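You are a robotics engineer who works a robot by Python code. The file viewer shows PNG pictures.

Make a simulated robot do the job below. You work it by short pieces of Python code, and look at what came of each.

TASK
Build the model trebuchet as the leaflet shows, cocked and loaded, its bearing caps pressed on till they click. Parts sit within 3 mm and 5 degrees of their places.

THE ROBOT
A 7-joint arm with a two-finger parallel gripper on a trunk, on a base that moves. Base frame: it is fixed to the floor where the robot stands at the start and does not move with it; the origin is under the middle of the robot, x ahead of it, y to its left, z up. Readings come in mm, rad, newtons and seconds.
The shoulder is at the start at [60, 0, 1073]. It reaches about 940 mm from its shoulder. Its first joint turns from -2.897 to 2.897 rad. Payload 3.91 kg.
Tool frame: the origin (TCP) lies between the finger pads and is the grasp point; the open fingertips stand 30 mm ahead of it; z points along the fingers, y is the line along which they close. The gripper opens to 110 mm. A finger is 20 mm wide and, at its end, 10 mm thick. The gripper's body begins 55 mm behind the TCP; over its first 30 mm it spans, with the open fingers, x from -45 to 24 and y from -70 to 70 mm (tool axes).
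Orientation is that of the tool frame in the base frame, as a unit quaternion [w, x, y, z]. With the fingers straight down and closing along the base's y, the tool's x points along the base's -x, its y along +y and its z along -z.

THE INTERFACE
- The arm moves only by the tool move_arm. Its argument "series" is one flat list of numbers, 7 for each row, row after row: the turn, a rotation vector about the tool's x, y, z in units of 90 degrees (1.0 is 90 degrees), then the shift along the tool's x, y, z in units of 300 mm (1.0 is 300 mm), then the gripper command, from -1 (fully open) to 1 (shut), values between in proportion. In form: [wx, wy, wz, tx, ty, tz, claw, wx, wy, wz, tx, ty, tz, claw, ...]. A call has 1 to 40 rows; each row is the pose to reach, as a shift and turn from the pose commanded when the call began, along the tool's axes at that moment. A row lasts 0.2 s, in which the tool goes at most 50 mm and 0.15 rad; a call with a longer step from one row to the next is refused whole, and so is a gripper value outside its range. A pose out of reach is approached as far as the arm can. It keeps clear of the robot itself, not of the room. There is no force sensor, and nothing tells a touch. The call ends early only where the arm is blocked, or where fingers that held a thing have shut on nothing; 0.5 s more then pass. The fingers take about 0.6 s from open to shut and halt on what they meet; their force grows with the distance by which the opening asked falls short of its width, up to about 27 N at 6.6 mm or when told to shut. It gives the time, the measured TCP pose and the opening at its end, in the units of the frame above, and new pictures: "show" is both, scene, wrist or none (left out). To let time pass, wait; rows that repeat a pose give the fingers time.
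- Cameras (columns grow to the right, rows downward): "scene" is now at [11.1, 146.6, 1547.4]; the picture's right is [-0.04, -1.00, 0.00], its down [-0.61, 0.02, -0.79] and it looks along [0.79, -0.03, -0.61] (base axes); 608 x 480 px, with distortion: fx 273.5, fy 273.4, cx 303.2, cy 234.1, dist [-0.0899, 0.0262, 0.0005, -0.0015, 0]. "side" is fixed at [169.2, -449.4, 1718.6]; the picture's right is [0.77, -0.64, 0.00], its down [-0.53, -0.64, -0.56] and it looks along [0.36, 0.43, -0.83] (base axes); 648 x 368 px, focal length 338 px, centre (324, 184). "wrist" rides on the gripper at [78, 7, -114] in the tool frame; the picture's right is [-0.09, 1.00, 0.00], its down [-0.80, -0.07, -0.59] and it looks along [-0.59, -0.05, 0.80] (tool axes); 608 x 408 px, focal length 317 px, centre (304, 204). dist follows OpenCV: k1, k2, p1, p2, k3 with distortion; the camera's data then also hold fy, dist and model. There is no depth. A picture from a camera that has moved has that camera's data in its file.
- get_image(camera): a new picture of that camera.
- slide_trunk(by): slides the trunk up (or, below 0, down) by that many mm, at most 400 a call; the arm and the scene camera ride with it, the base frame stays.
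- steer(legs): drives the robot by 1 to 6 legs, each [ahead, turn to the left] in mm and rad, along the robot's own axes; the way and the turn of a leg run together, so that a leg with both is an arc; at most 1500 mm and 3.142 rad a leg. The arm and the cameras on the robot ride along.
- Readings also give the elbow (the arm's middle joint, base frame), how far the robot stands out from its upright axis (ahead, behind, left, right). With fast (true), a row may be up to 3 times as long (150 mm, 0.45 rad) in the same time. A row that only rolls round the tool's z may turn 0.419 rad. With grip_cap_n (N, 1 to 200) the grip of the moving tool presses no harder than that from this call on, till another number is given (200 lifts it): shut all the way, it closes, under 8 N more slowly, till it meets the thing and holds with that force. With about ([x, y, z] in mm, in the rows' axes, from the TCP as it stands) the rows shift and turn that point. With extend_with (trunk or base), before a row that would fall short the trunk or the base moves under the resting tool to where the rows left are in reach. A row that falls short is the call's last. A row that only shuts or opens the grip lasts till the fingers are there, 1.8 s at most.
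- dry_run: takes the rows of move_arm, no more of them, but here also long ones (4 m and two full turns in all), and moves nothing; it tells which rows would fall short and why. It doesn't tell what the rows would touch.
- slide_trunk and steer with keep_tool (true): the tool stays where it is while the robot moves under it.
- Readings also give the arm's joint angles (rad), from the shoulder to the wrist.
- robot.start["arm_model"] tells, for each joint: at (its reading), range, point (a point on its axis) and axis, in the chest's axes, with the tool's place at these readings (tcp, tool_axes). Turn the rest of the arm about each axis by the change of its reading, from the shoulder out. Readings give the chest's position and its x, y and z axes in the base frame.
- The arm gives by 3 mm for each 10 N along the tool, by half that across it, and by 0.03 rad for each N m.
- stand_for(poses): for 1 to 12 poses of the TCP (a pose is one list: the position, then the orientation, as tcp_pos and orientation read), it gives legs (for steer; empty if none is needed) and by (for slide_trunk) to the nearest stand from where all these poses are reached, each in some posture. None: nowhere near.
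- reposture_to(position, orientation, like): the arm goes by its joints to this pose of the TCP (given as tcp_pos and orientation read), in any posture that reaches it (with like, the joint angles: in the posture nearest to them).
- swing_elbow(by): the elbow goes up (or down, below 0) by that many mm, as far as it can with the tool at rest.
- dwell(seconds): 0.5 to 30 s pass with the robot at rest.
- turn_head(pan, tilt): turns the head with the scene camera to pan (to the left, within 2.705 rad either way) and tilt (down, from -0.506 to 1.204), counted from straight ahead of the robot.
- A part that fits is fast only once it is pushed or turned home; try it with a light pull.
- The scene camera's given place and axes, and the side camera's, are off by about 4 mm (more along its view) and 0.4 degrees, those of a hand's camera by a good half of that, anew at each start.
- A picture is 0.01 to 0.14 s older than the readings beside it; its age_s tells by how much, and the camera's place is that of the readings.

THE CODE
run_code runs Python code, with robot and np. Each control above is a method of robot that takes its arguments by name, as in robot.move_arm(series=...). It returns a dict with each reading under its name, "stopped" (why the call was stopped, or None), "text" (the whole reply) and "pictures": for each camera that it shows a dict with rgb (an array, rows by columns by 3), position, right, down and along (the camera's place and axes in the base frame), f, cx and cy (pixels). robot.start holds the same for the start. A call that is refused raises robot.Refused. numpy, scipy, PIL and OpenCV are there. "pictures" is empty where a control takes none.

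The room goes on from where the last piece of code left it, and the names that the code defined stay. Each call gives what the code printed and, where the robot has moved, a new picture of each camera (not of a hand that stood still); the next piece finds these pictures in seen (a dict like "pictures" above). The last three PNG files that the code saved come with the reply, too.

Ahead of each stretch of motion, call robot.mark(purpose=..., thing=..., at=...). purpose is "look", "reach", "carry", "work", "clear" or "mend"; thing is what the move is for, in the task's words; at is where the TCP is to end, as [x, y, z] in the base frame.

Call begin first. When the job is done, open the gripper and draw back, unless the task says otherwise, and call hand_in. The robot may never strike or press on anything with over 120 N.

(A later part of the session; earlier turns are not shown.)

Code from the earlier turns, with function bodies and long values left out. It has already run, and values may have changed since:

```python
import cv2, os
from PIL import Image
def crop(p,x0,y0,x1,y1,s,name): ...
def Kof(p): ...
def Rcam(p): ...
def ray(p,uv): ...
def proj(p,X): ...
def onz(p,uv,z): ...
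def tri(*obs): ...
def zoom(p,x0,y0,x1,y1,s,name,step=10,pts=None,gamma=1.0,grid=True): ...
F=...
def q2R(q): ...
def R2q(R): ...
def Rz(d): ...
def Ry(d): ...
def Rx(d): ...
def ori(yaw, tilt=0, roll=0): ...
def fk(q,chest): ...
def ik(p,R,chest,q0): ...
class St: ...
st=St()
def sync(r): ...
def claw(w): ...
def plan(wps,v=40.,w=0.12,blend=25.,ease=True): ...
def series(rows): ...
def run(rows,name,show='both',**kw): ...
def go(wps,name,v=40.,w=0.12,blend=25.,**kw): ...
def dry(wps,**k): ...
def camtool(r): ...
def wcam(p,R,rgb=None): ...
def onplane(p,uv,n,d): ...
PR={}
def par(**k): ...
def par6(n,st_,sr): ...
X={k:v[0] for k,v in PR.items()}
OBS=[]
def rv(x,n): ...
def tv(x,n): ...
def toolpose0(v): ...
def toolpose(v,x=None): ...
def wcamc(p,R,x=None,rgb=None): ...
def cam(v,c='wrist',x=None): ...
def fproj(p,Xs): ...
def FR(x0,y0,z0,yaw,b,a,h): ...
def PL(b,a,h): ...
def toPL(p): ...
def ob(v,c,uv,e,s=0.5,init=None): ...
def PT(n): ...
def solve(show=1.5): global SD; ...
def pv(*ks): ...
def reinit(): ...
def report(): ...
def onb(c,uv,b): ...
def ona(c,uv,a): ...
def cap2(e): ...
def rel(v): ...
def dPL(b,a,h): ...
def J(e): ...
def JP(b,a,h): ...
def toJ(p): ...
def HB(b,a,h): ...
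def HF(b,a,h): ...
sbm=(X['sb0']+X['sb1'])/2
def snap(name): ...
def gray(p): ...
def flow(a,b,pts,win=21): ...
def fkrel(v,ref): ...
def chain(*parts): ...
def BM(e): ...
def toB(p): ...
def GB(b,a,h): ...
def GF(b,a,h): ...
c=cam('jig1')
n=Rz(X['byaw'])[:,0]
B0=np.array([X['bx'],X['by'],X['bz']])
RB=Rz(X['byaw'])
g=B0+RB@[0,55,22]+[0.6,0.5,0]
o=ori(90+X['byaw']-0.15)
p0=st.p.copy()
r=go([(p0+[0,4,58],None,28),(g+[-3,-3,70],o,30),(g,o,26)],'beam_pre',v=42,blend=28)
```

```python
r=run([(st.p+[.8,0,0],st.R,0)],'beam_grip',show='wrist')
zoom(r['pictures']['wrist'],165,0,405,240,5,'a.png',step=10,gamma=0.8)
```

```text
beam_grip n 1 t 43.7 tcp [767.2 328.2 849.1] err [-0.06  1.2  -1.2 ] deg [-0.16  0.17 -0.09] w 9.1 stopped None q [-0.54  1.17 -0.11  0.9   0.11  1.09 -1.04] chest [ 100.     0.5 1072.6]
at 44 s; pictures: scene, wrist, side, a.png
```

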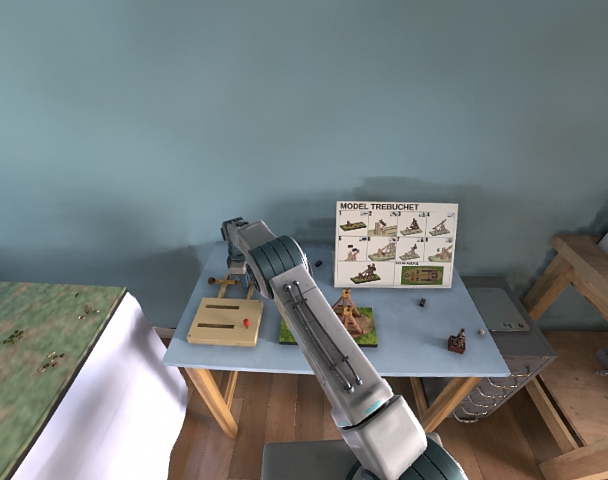

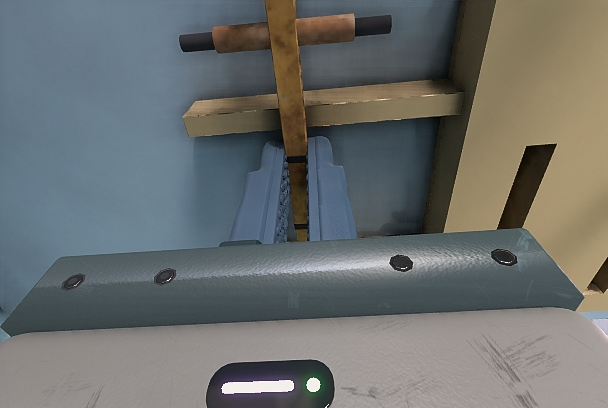

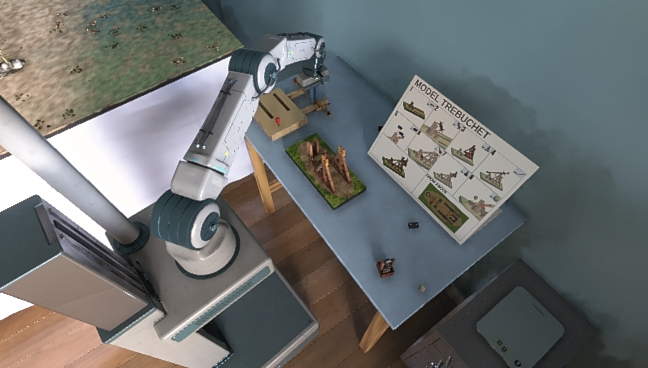

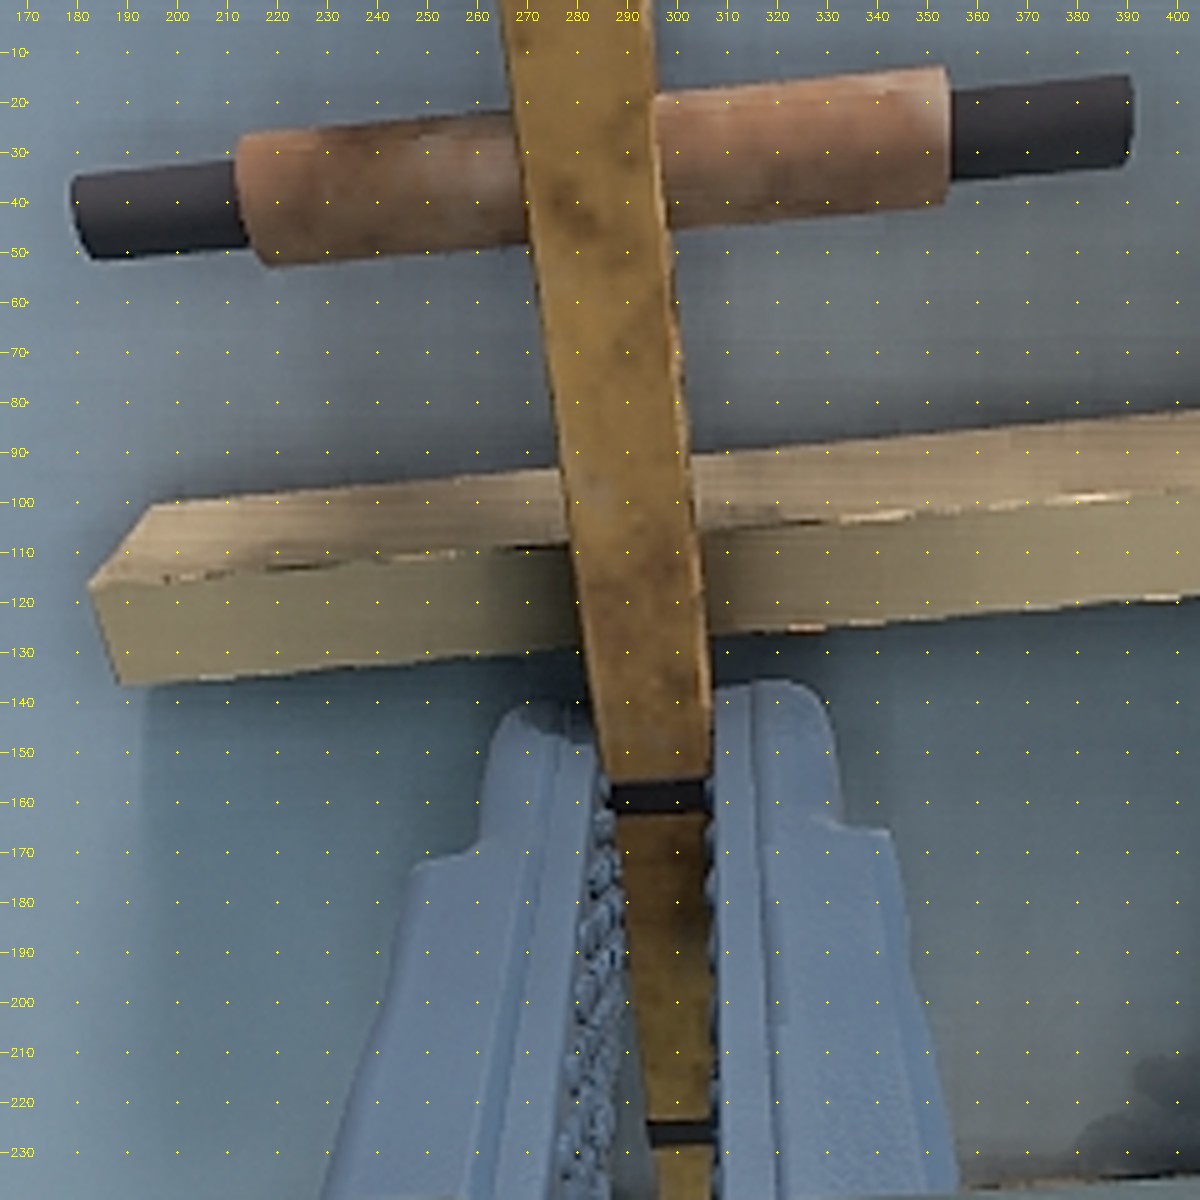

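```python
for uv,e in [((523.3,147.5),J('js1,-jsl,0')),((554.3,144.7),J('js0,-jsl,0')),((386.2,24.3),BM('-ax1,0,0')),((350,27.3),BM('-ax0,0,0')),((211.3,41.3),BM('ax0,0,0')),((282.5,157.3),BM('bw,bd2-bdw,bh')),((305.5,155.3),BM('-bw,bd2-bdw,bh')),((283.3,164.3),BM('bw,bd2+bdw,bh')),((306,162.3),BM('-bw,bd2+bdw,bh')),((292.3,224.7),BM('bw,bd3-bdw,bh')),((312,223.3),BM('-bw,bd3-bdw,bh'))]: ob('beam_pre','wrist',uv,e)
solve(2.5);pv('bx by bz byaw ax0 ax1 px py pz pyaw gtop gBa');p,R=rel('beam_pre')
ct=cam('tool');print('axle in tool (pre)',R.T@(np.array([X['bx'],X['by'],X['bz']])-p))
for z in (20,21,22,23):
    a=onplane(ct,(180.7,43.3),[0,0,1],z);b=onplane(ct,(390.3,23.7),[0,0,1],z);print(z,a,b,np.linalg.norm(a-b)/2)
AX=(onplane(ct,(180.7,43.3),[0,0,1],21.3)+onplane(ct,(390.3,23.7),[0,0,1],21.3))/2
ob_=ori(90+X['pyaw'],-29.5)
def beam_at(h,a=0.3,b=0): return PL(b,a,112.3+h)-ob_@AX
print(beam_at(0),toPL(beam_at(0)),'cup',toPL(beam_at(0)+ob_@(AX+[-176,0,0])))
p0=st.p.copy()
wps=[(p0+[0,0,25],),(p0+[-8,-12,115],),(beam_at(78)+[3,5,0],ob_),(beam_at(34),ob_)]
dry(wps)
robot.mark(purpose='carry',thing='throwing beam',at=list(beam_at(0)))
r=run(chain((wps,dict(v=40,blend=35)),([(beam_at(20),)],dict(v=8))),'beam_over')
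zoom(r['pictures']['wrist'],165,0,405,240,5,'a.png',step=10,gamma=0.8)
```

```text
res jig1 wrist FR(bx,by,bz,byaw,-bw,bd2+bdw,-bh) [ 0.31 -1.79]
cost 102.2406113146766 nobs 772
bx=762.08±0.53; by=271.87±0.67; bz=827.39±1.43; byaw=-4.54±0.12; ax0=26.14±0.18; ax1=39.17±0.24; px=591.36±0.31; py=9.57±0.53; pz=819.69±1.31; pyaw=-4.56±0.09; gtop=124.43±0.95; gBa=0.52±0.49
beam_pre true [765.48 326.82 849.8 ] minus cmd [-0.98 -0.19 -0.5 ] rot [-0.08  0.3  -0.  ] plate [148.32 330.09  30.11]
axle in tool (pre) [55.   -1.22 22.5 ]
20 [ 55.68 -38.21  20.  ] [55.42 38.83 20.  ] 38.52124686494004
21 [ 55.54 -38.58  21.  ] [55.27 39.06 21.  ] 38.816875730928594
22 [ 55.4  -38.94  22.  ] [55.13 39.28 22.  ] 39.11250459691716
23 [ 55.26 -39.31  23.  ] [54.99 39.51 23.  ] 39.40813346290572
[596.27  68.35 923.26] [  0.22  58.98 103.57] cup [  0.   153.48  25.63]
every row is in reach
beam_over n 17 t 47.4 tcp [596.4  68.1 943.5] err [ 0.13 -0.25  0.24] deg [0.16 0.15 0.08] w 9.1 stopped None q [-0.69  0.59 -0.41  1.93 -0.31  0.89 -0.95] chest [  98.7    0.1 1073.4]
at 47 s; pictures: scene, wrist, side, a.png
```

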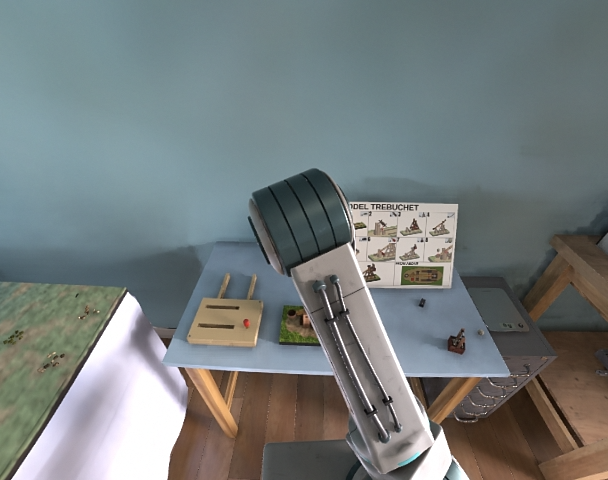

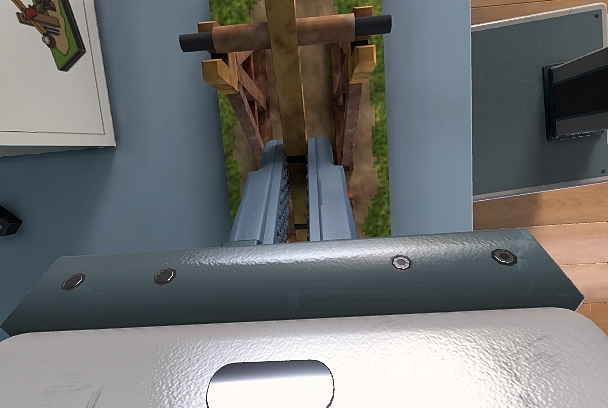

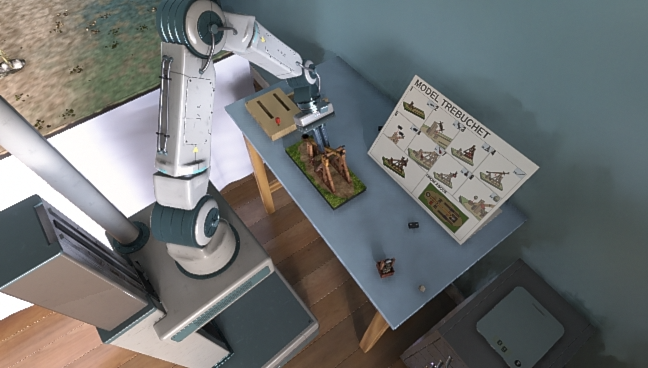

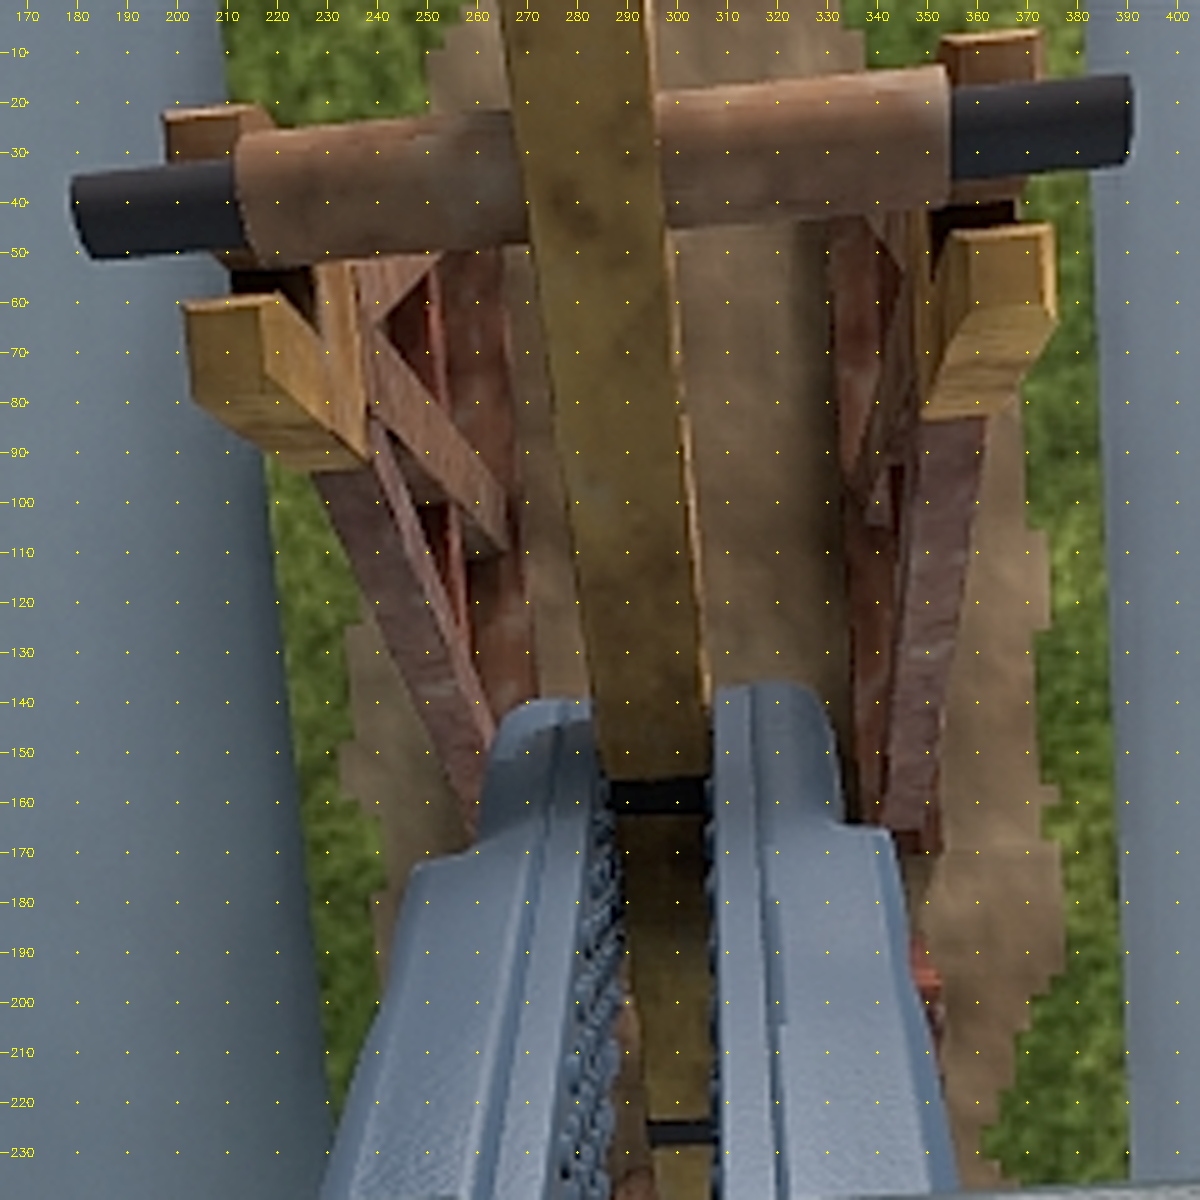

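```python
par(gBb2=(0,1.5),gBa2=(0,.7))
def GB2(b,a,h): return GB(b,a,h).replace('gBb','gBb2').replace('gBa','gBa2')
for uv,e in [((201,61.7),GB2('ht2','hi_','ftop')),((217,60.5),GB2('-ht2','hi_','ftop')),((218.3,74),GB2('-ht2','hl2','ftop')),((196.7,23.3),GB2('ht2','-hl2','ftop')),((213,22),GB2('-ht2','-hl2','ftop')),((238.7,93),GB2('-ht','hl','hlow')),((221.5,94.3),GB2('ht','hl','hlow')),
 ((358.3,47.7),GF('ht2','hi_','ftop')),((374,46.3),GF('-ht2','hi_','ftop')),((358.5,61.5),GF('ht2','hl2','ftop')),((374,60.3),GF('-ht2','hl2','ftop')),((356,7.7),GF('ht2','-hl2','ftop')),((372.5,6.3),GF('-ht2','-hl2','ftop')),((348.7,83.7),GF('ht','hl','hlow')),((366,82.3),GF('-ht','hl','hlow')),((115.5,146),'lBL')]: ob('beam_over','wrist',uv,e,0.6)
for uv,e in [((208,0),'[pw,?,0]'),((231,230),'[pw,?,0]'),((381.5,0),'[-pw,?,0]'),((390.5,230),'[-pw,?,0]')]: ob('beam_over','wrist',uv,e,init=0)
solve(2.0);pv('px py pz pyaw gtop gBb gBa gBb2 gBa2 gFb gFa ht ht2 hl hl2 hi_ fz wrist_t0 wrist_t1 wrist_t2');p,R=rel('beam_over')
ct=cam('tool')
for z in (21.5,22.5):
    print([toPL(p+R@onplane(ct,uv,[0,0,1],z)) for uv in [(180.7,43.3),(215,39.7),(353.7,26.7),(390.3,23.7)]])
print('axle dia',np.linalg.norm(onplane(ct,(370,16.2),[0,0,1],22)-onplane(ct,(371.5,34.7),[0,0,1],22)))
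```

```text
res winch_pre wrist FR(c2x,c2y,c2z,c2yaw,cl,-cw_,0) [ 0.46 -0.94]
res jig1 wrist FR(bx,by,bz,byaw,-bw,bd2+bdw,-bh) [ 0.31 -1.79]
res fB_pre wrist FR(jx,jy,jz,jyaw,-(js0+js1)/2+fFb+(ht),fFa+(hl),hlow) [-0.22  1.3 ]
cost 113.70695216975429 nobs 812
px=591.46±0.29; py=9.77±0.44; pz=819.38±1.07; pyaw=-4.56±0.08; gtop=124.99±0.87; gBb=-0.0063±0.4706; gBa=0.39±0.46; gBb2=-0.0819±0.3955; gBa2=0.0511±0.4013; gFb=0.17±0.35; gFa=-0.0024±0.4104; ht=4.03±0.07; ht2=2.94±0.05; hl=10.75±0.09; hl2=9.85±0.07; hi_=4.55±0.09; fz=29.41±0.74; wrist_t0=2.84±0.23; wrist_t1=0.34±0.47; wrist_t2=5.62±1.16
beam_over true [596.15  67.83 943.06] minus cmd [-0.12 -0.51 -0.2 ] rot [0.18 0.24 0.13] plate [  0.06  58.25 123.68]
[array([ 38.9 ,  -0.37, 131.84]), array([ 25.78,  -0.47, 131.94]), array([-25.62,  -0.44, 132.09]), array([-38.81,  -0.32, 132.06])]
[array([ 39.26,  -0.74, 130.9 ]), array([ 26.04,  -0.84, 131.  ]), array([-25.75,  -0.81, 131.15]), array([-39.04,  -0.68, 131.12])]
axle dia 6.0744682643551755
at 47 s; pictures: none, as the robot has not moved
```

```python
p0=st.p.copy();ax=p0+st.R@AX
o2=ori(90+X['pyaw']-0.1,-30.2)
robot.mark(purpose='carry',thing='throwing beam',at=list(beam_at(0)))
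r=go([(p0+dPL(0,.6,-5),),(ax+dPL(0,.6,-18.7)-o2@AX,o2)],'beam_in',v=4.5,blend=2)
zoom(r['pictures']['wrist'],165,0,405,240,5,'a.png',step=10,gamma=0.8)
def side(r):
    r['pictures']['side']=robot.get_image(camera='side')['pictures']['side'];return r['pictures']['side']
zoom(side(r),280,110,380,210,9,'b.png',step=10,gamma=0.8)
```

```text
beam_in n 6 t 49.1 tcp [595.5  69.8 924.9] err [-0.91  0.97  1.06] deg [-0.08 -0.12  0.16] w 9.1 stopped None q [-0.69  0.64 -0.41  1.94 -0.32  0.86 -0.92] chest [  98.6    0.1 1073.4]
at 49 s; pictures: scene, wrist, side, a.png, b.png
```

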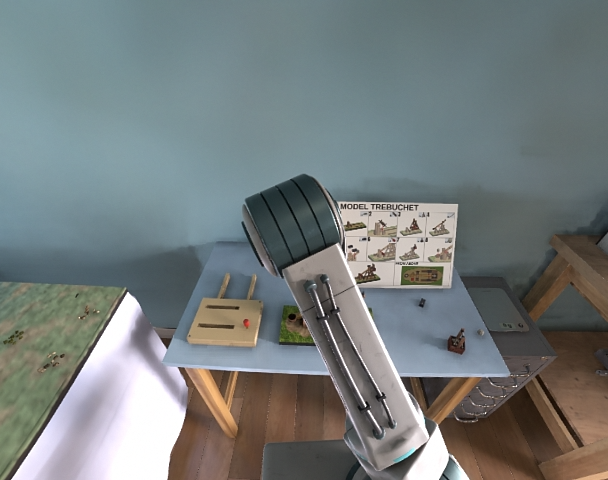

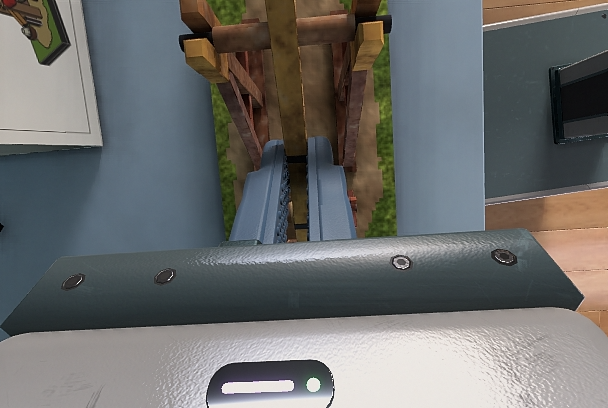

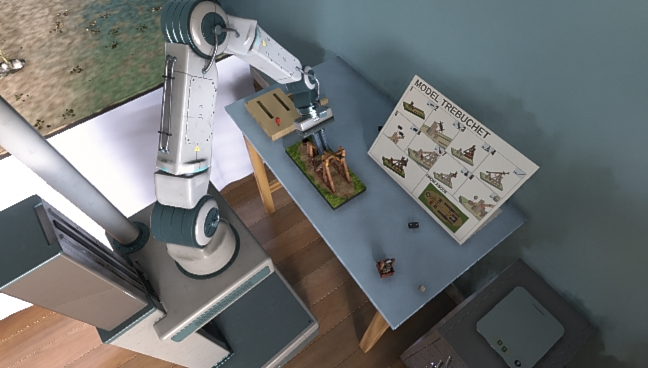

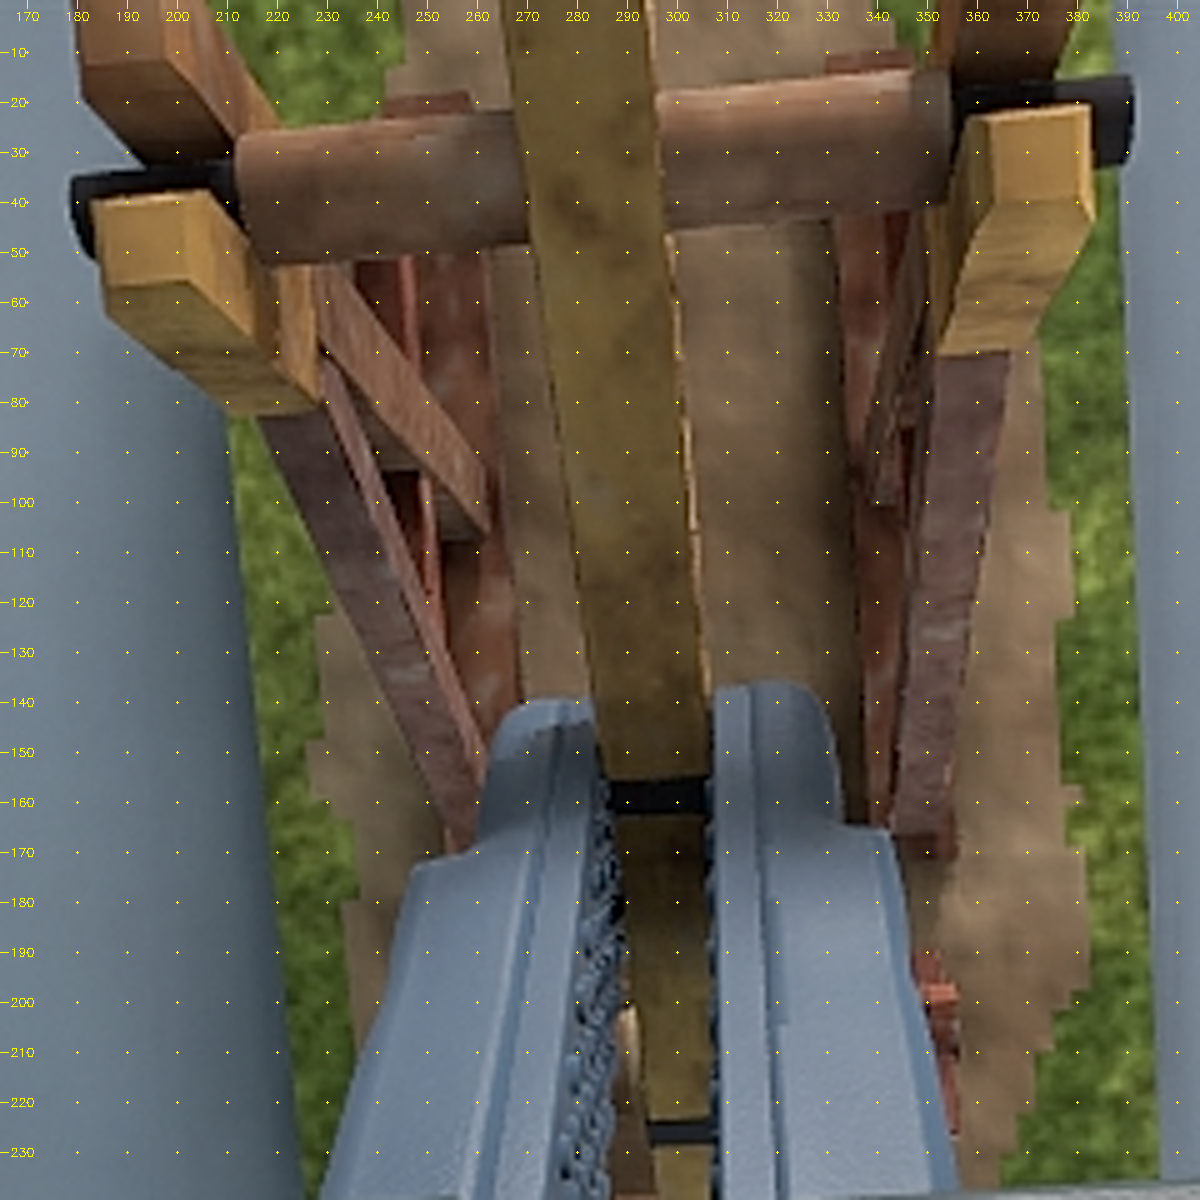

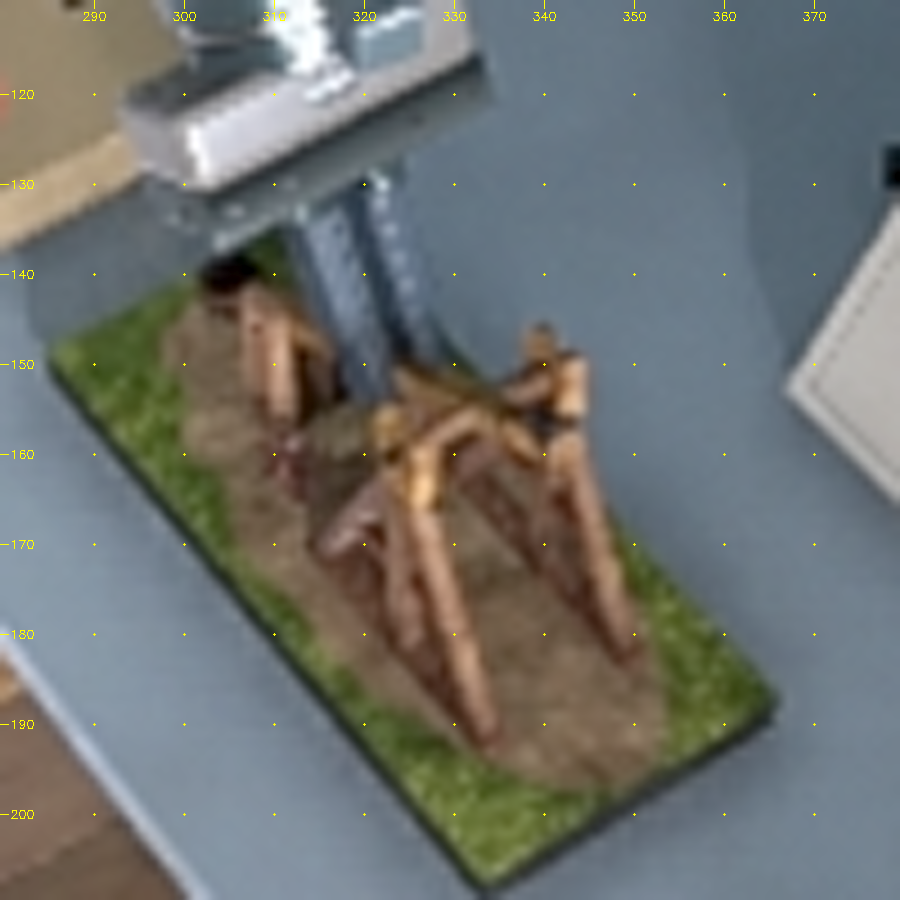

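```python
robot.mark(purpose='clear',thing='throwing beam',at=list(st.p+[0,0,95]))
r=run([(st.p,st.R,24)],'beam_rel',show='wrist')
def box(x0,x1,y0,y1,z0,z1): return np.array([[x,y,z] for x in (x0,x1) for y in (y0,y1) for z in (z0,z1)],float)
ED=[(i,j) for i in range(8) for j in range(i) if bin(i^j).count('1')==1]
ct=cam('tool');Mc=Rcam(ct)
BOX={'body':box(-45,24,-72,72,-85,-55),'grey':box(-45,28,-68,68,-120,-85),'cam':ct['position']+box(-24,24,-24,24,-30,0)@Mc,'wrist':box(-45,45,-45,45,-250,-120)}
def overlay(c,p,R,x0,y0,x1,y1,s,name,B=BOX):
    im=cv2.resize(np.asarray(c['rgb'])[y0:y1,x0:x1],None,fx=s,fy=s,interpolation=cv2.INTER_CUBIC).copy();im=(255*(im/255.)**0.7).astype(np.uint8)
    for k,b in B.items():
        uv=(fproj(c,p+b@R.T)-[x0-.5,y0-.5])*s
        for i,j in ED: cv2.line(im,tuple(map(int,uv[i])),tuple(map(int,uv[j])),(255,255,0) if k!='cam' else (255,0,0),1)
    Image.fromarray(im).save(name)
overlay(cam('fB_over','side'),*toolpose('fB_over'),305,70,385,160,10,'a.png')
overlay(cam('leaf','scene'),*toolpose0('leaf'),380,190,470,280,10,'b.png')
zoom(r['pictures']['wrist'],165,0,405,240,4,'c.png',step=10,gamma=0.8)
cd=cam('start','side');a=onz(cd,(410.5,224),813);b=onz(cd,(416.3,224),813);print(a,b,np.degrees(np.arctan2(*(b-a)[1::-1])))
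```

```text
beam_rel n 1 t 49.6 tcp [596.6  69.6 922.7] err [ 0.19  0.77 -1.14] deg [-0.24 -0.11  0.16] w 24.2 stopped None q [-0.69  0.64 -0.41  1.94 -0.32  0.85 -0.92] chest [  98.6    0.  1073.4]
[ 662.23 -266.65  813.  ] [ 675.52 -277.7   813.  ] -39.74726364921611
at 50 s; pictures: scene, wrist, side, a.png, b.png, c.png
```

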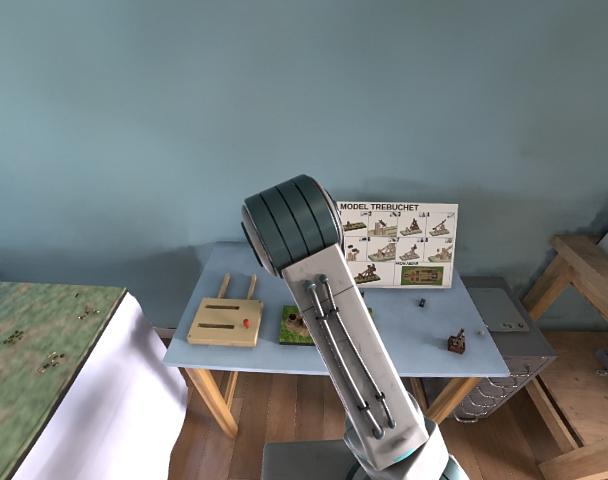

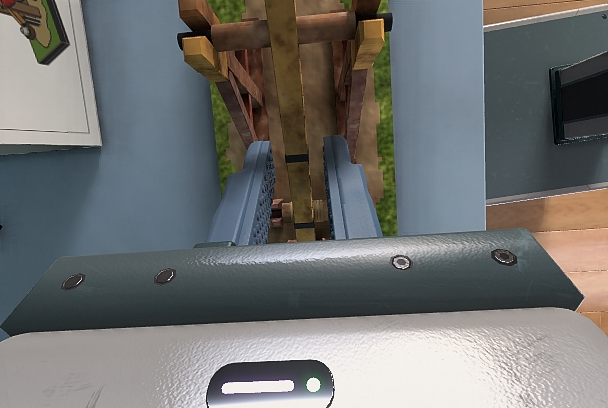

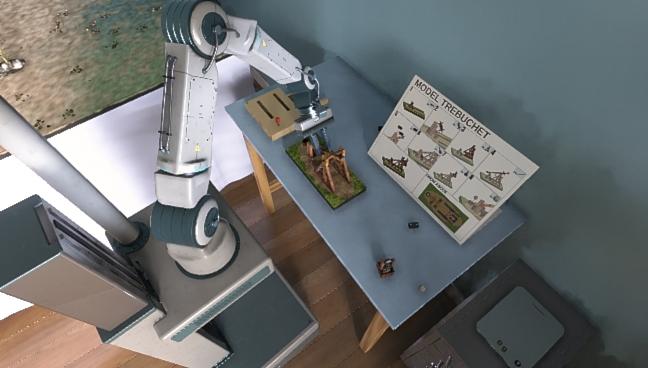

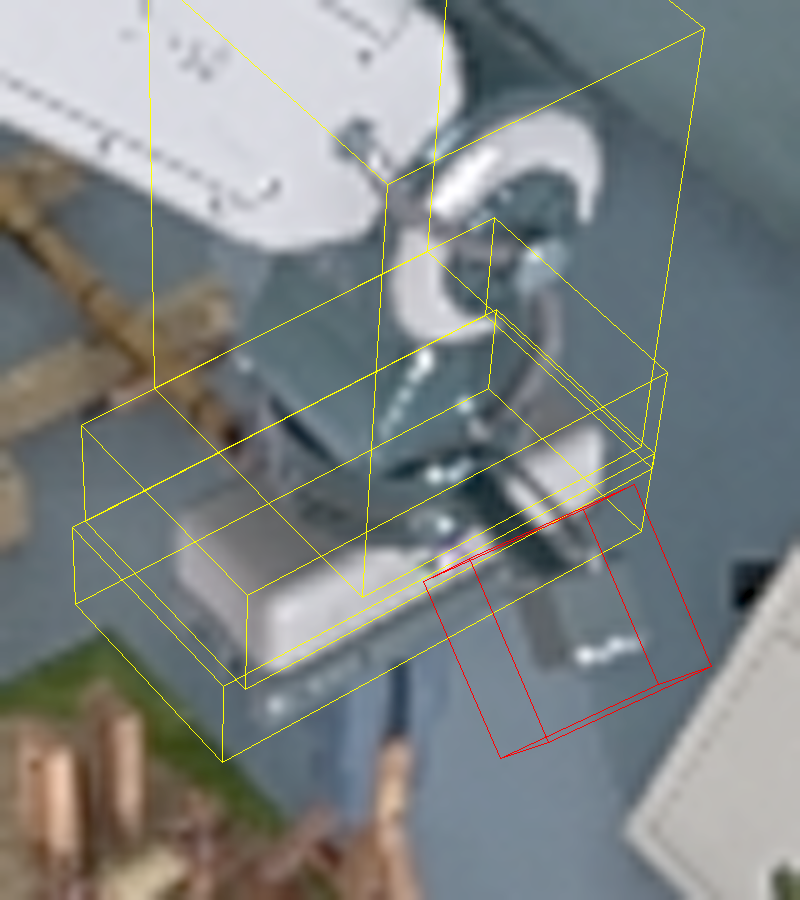

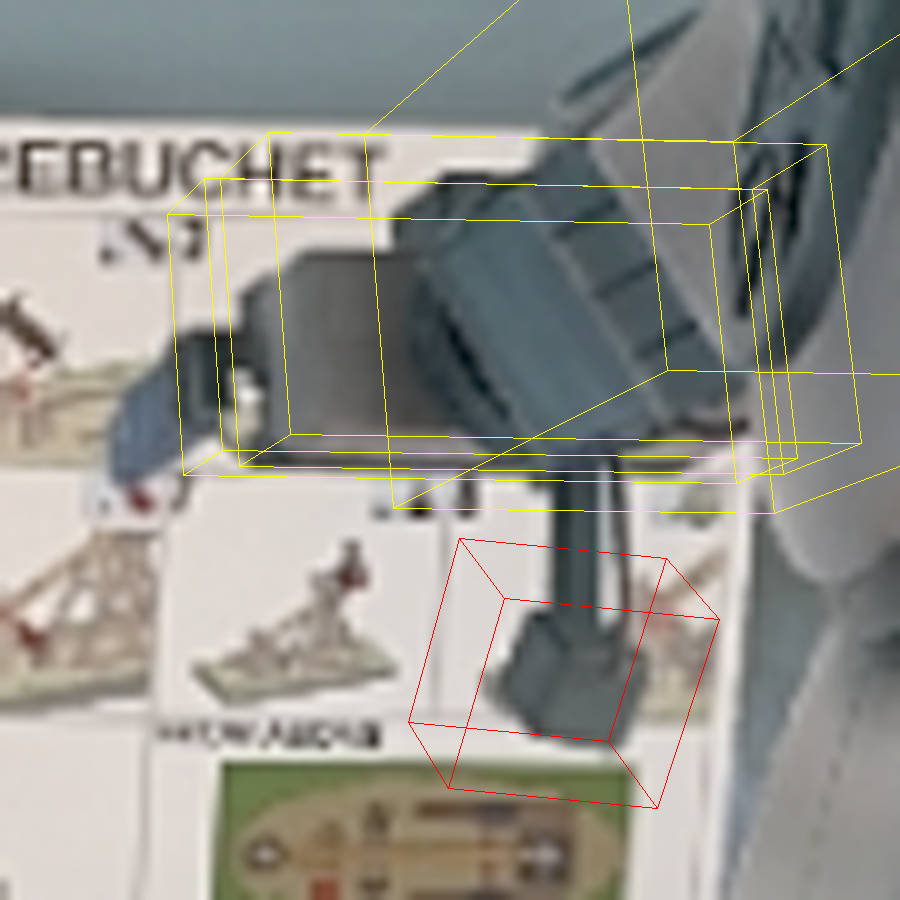

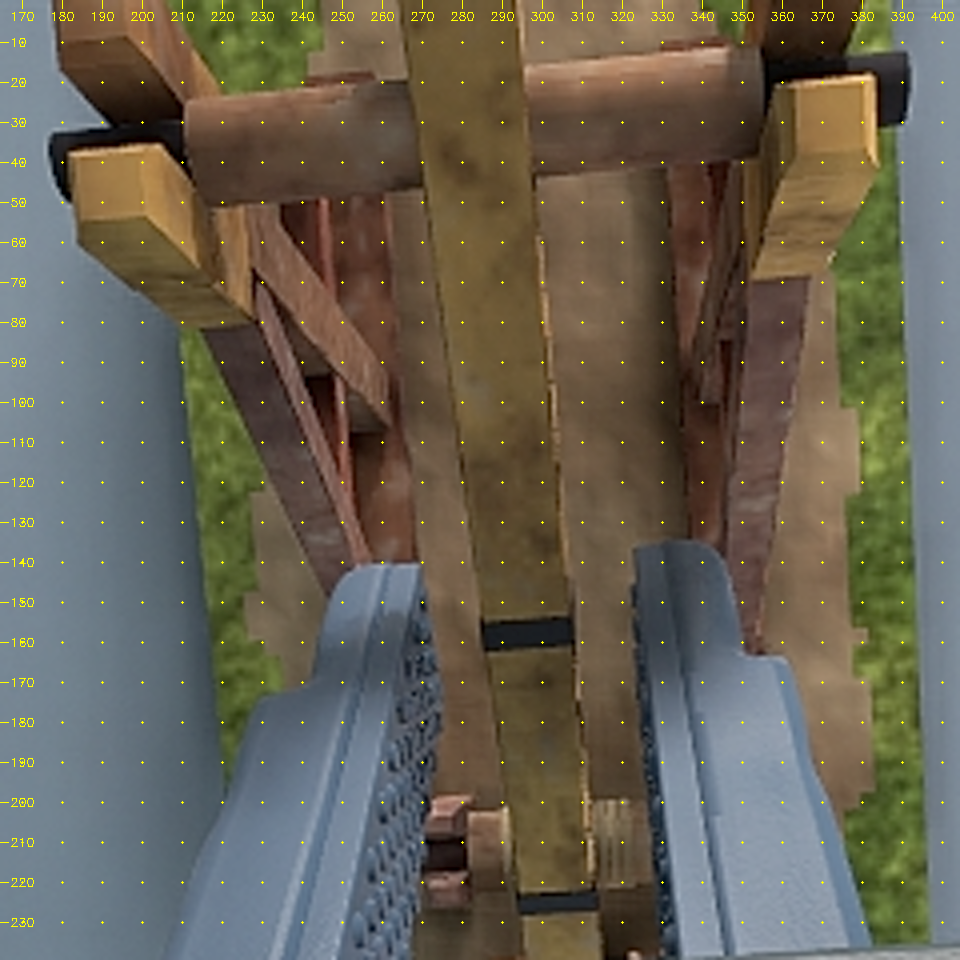

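```python
p0=st.p.copy()
robot.mark(purpose='reach',thing='bearing cap',at=[669,-272,836])
wps=[(p0+[0,0,50],ori(85.4,-27),24),(p0+[0,-6,112],ori(70,-18),28),((635,-130,1015),ori(15,-4),36),((667,-270,915),ori(-35,0),36),((669,-272,875),ori(-40),36)]
dry(wps,v=42,w=0.14,blend=30)
r=go(wps,'c1_pre',v=42,w=0.14,blend=30)
zoom(r['pictures']['wrist'],230,70,370,190,8,'a.png',step=10,gamma=0.7)
zoom(r['pictures']['scene'],270,275,385,355,9,'b.png',step=10,gamma=0.8)
```

```text
every row is in reach
c1_pre n 20 t 54.1 tcp [ 670.9 -271.9  874.7] err [ 1.9  0.1 -0.3] deg [ 0.11 -0.04  0.01] w 36.0 stopped None q [ 0.08  0.94 -0.65  1.53  0.67  0.9  -0.26] chest [  98.7   -0.1 1073.2]
at 54 s; pictures: scene, wrist, side, a.png, b.png
```

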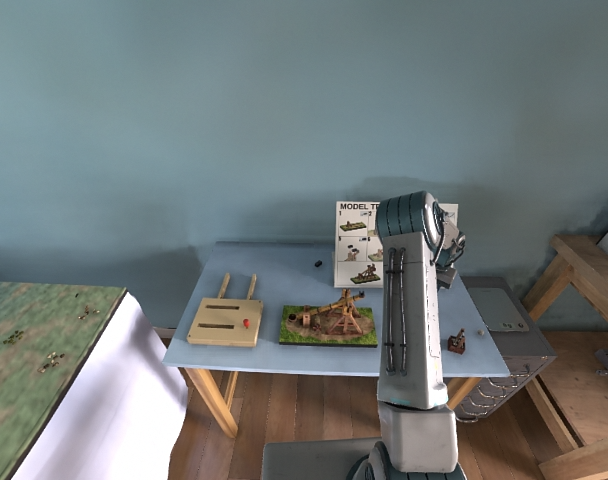

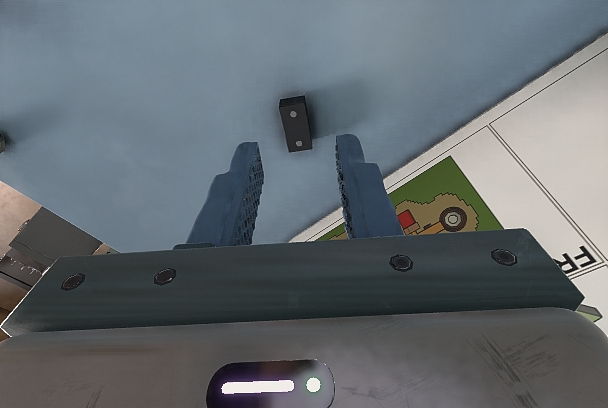

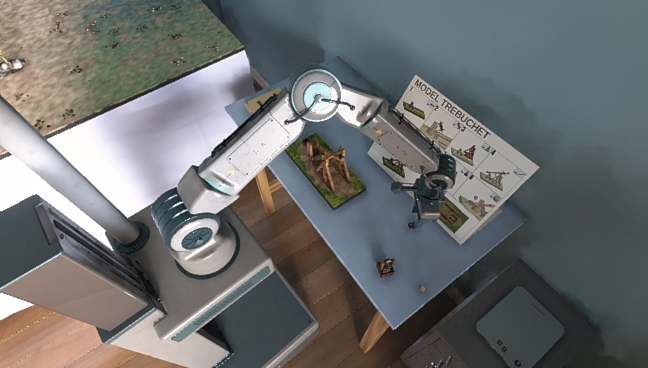

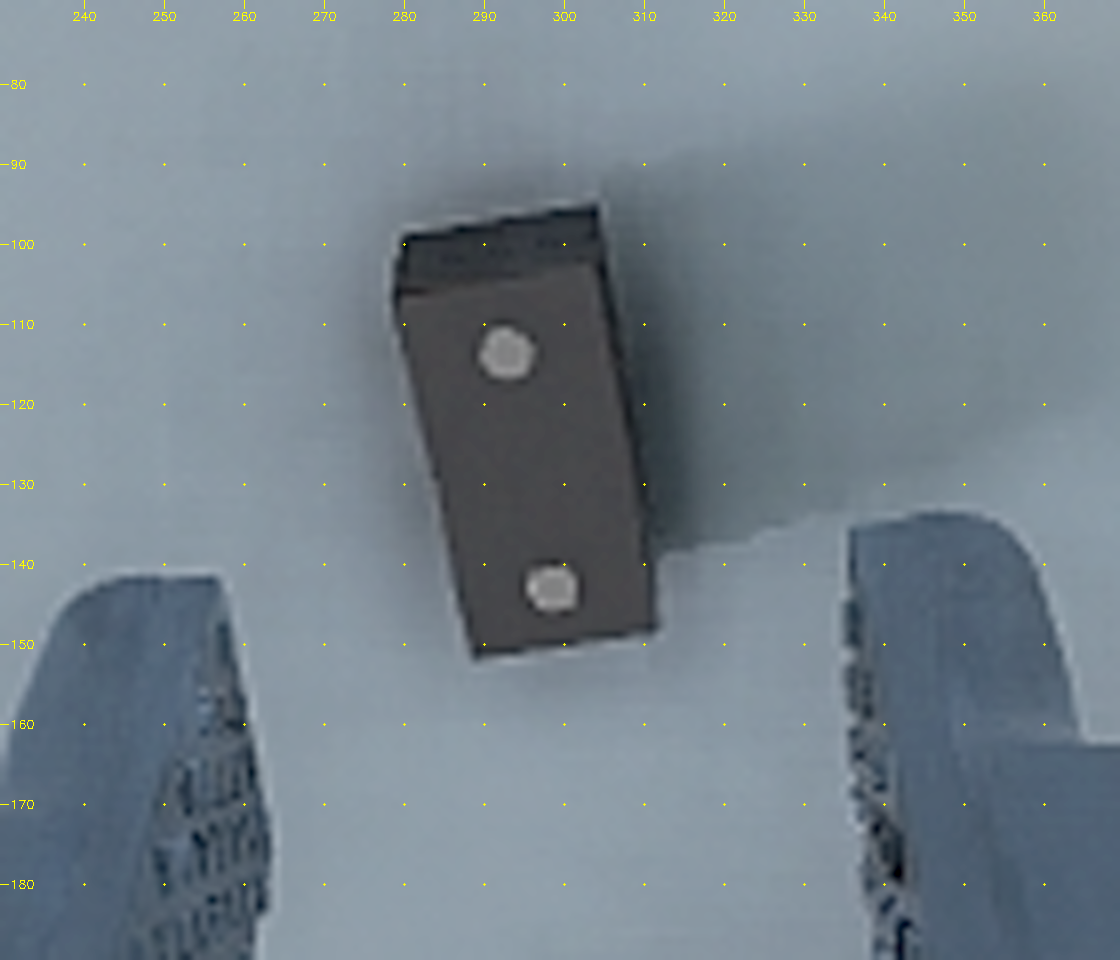

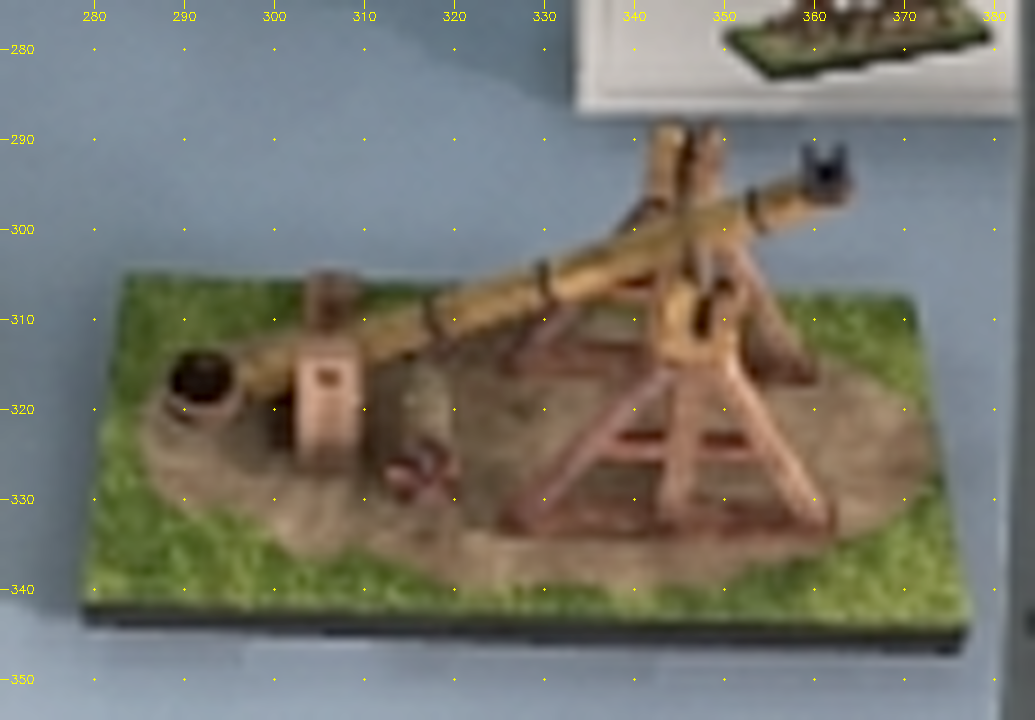

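```python
par(c1x=669,c1y=-272,c1yaw=-37)
def cap1(e): return f'FR(c1x,c1y,pz-th+chh,c1yaw,{e})'
for i,o in enumerate(OBS):
    if 'c2z' in o[3]:
        e=o[3].replace('c2z','pz-th+chh');OBS[i]=(o[0],o[1],o[2],e,compile(e,'e','eval'),o[5])
for uv,e in [((292.8,113.6),cap1('-crv,0,0.3')),((298.5,143),cap1('crv,0,0.3')),((278.3,106.3),cap1('-cl,-cw_,0')),((303.7,102.3),cap1('-cl,cw_,0')),((288.5,152.2),cap1('cl,-cw_,0')),((312,148.4),cap1('cl,cw_,0')),((279.5,98.7),cap1('-cl,-cw_,-chh')),((304.3,94.8),cap1('-cl,cw_,-chh'))]: ob('c1_pre','wrist',uv,e)
ob('start','side',(410.5,224),cap1('-crv,0,0.3'));ob('start','side',(416.3,224),cap1('crv,0,0.3'));ob('start','scene',(411.5,279.5),cap1('0,0,0'),0.8)
ob('steer','wrist',(281,237),cap1('-cl,-cw_,-chh'))
solve(2);pv('c1x c1y c1yaw c2x c2y c2yaw pz th chh cl cw_ crv px py pyaw gtop');print('table',X['pz']-X['th']);p,R=rel('c1_pre')
im=np.ascontiguousarray(r['pictures']['wrist']['rgb']);zoom(im,370,140,520,245,7,'a.png',grid=False)
```

```text
res winch_pre wrist FR(c2x,c2y,pz-th+chh,c2yaw,cl,-cw_,0) [ 0.62 -1.19]
res start side (tFR_x,tFR_y,tFR_z) [ 0.67 -1.03]
res jig1 wrist FR(bx,by,bz,byaw,-bw,bd2+bdw,-bh) [ 0.31 -1.79]
res fB_pre wrist FR(jx,jy,jz,jyaw,-(js0+js1)/2+fFb+(ht),fFa+(hl),hlow) [-0.2  1.3]
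cost 117.87255836049648 nobs 836
c1x=669.05±0.73; c1y=-272.23±0.60; c1yaw=-35.21±0.45; c2x=874.66±0.79; c2y=63.57±0.63; c2yaw=-46.86±0.40; pz=819.34±1.04; th=18.42±0.64; chh=12.19±0.25; cl=14.09±0.10; cw_=7.01±0.10; crv=8.94±0.12; px=591.57±0.28; py=9.78±0.39; pyaw=-4.53±0.08; gtop=124.94±0.87
table 800.9230742741777
c1_pre true [ 671.01 -271.82  874.19] minus cmd [ 2.01  0.18 -0.81] rot [ 0.13 -0.06  0.06] plate [ 101.41 -274.45   54.86]
at 54 s; pictures: a.png
```

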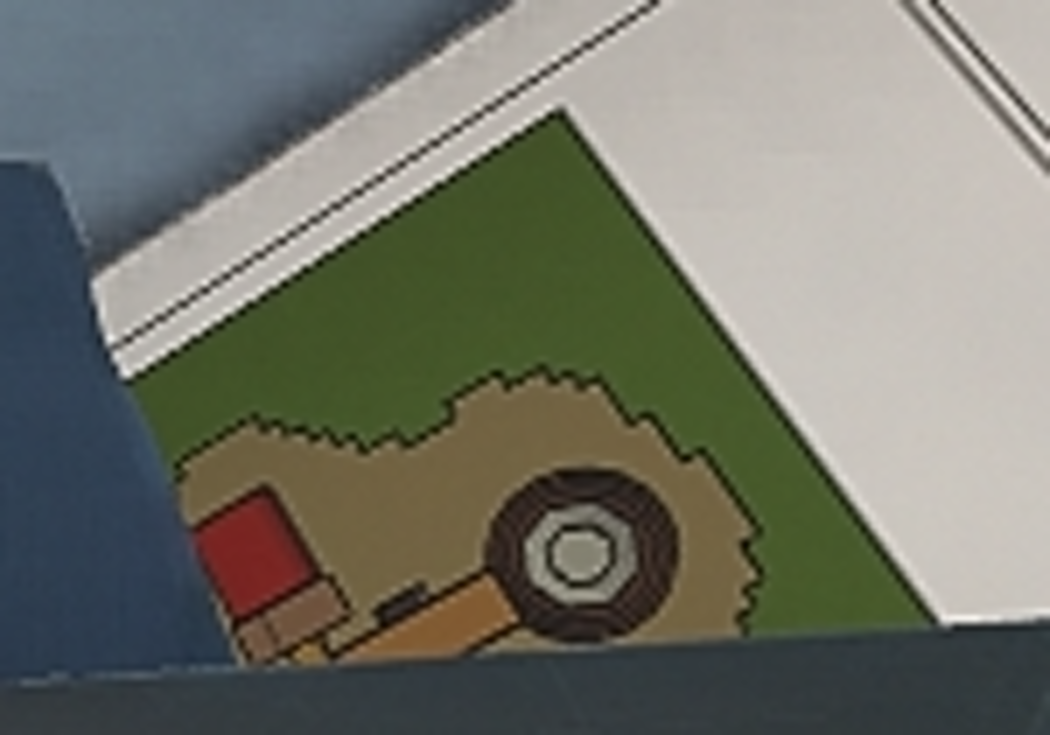

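```python
g=np.array([X['c1x']-0.8,X['c1y'],834.6]);o=ori(X['c1yaw'])
robot.mark(purpose='reach',thing='bearing cap',at=list(g))
r=run(chain(([(g+[0,0,18],o,30),(g,o,28)],dict(v=16)),('grip',0)),'c1_grip')
zoom(r['pictures']['wrist'],230,100,370,220,8,'a.png',step=10,gamma=0.6)
```

```text
c1_grip n 6 t 55.9 tcp [ 669.1 -273.1  835.3] err [ 0.85 -0.87  0.7 ] deg [0.25 0.04 0.41] w 14.0 stopped None q [ 0.12  0.99 -0.59  1.53  0.68  0.83 -0.35] chest [  98.7   -0.1 1073.2]
at 56 s; pictures: scene, wrist, side, a.png
```

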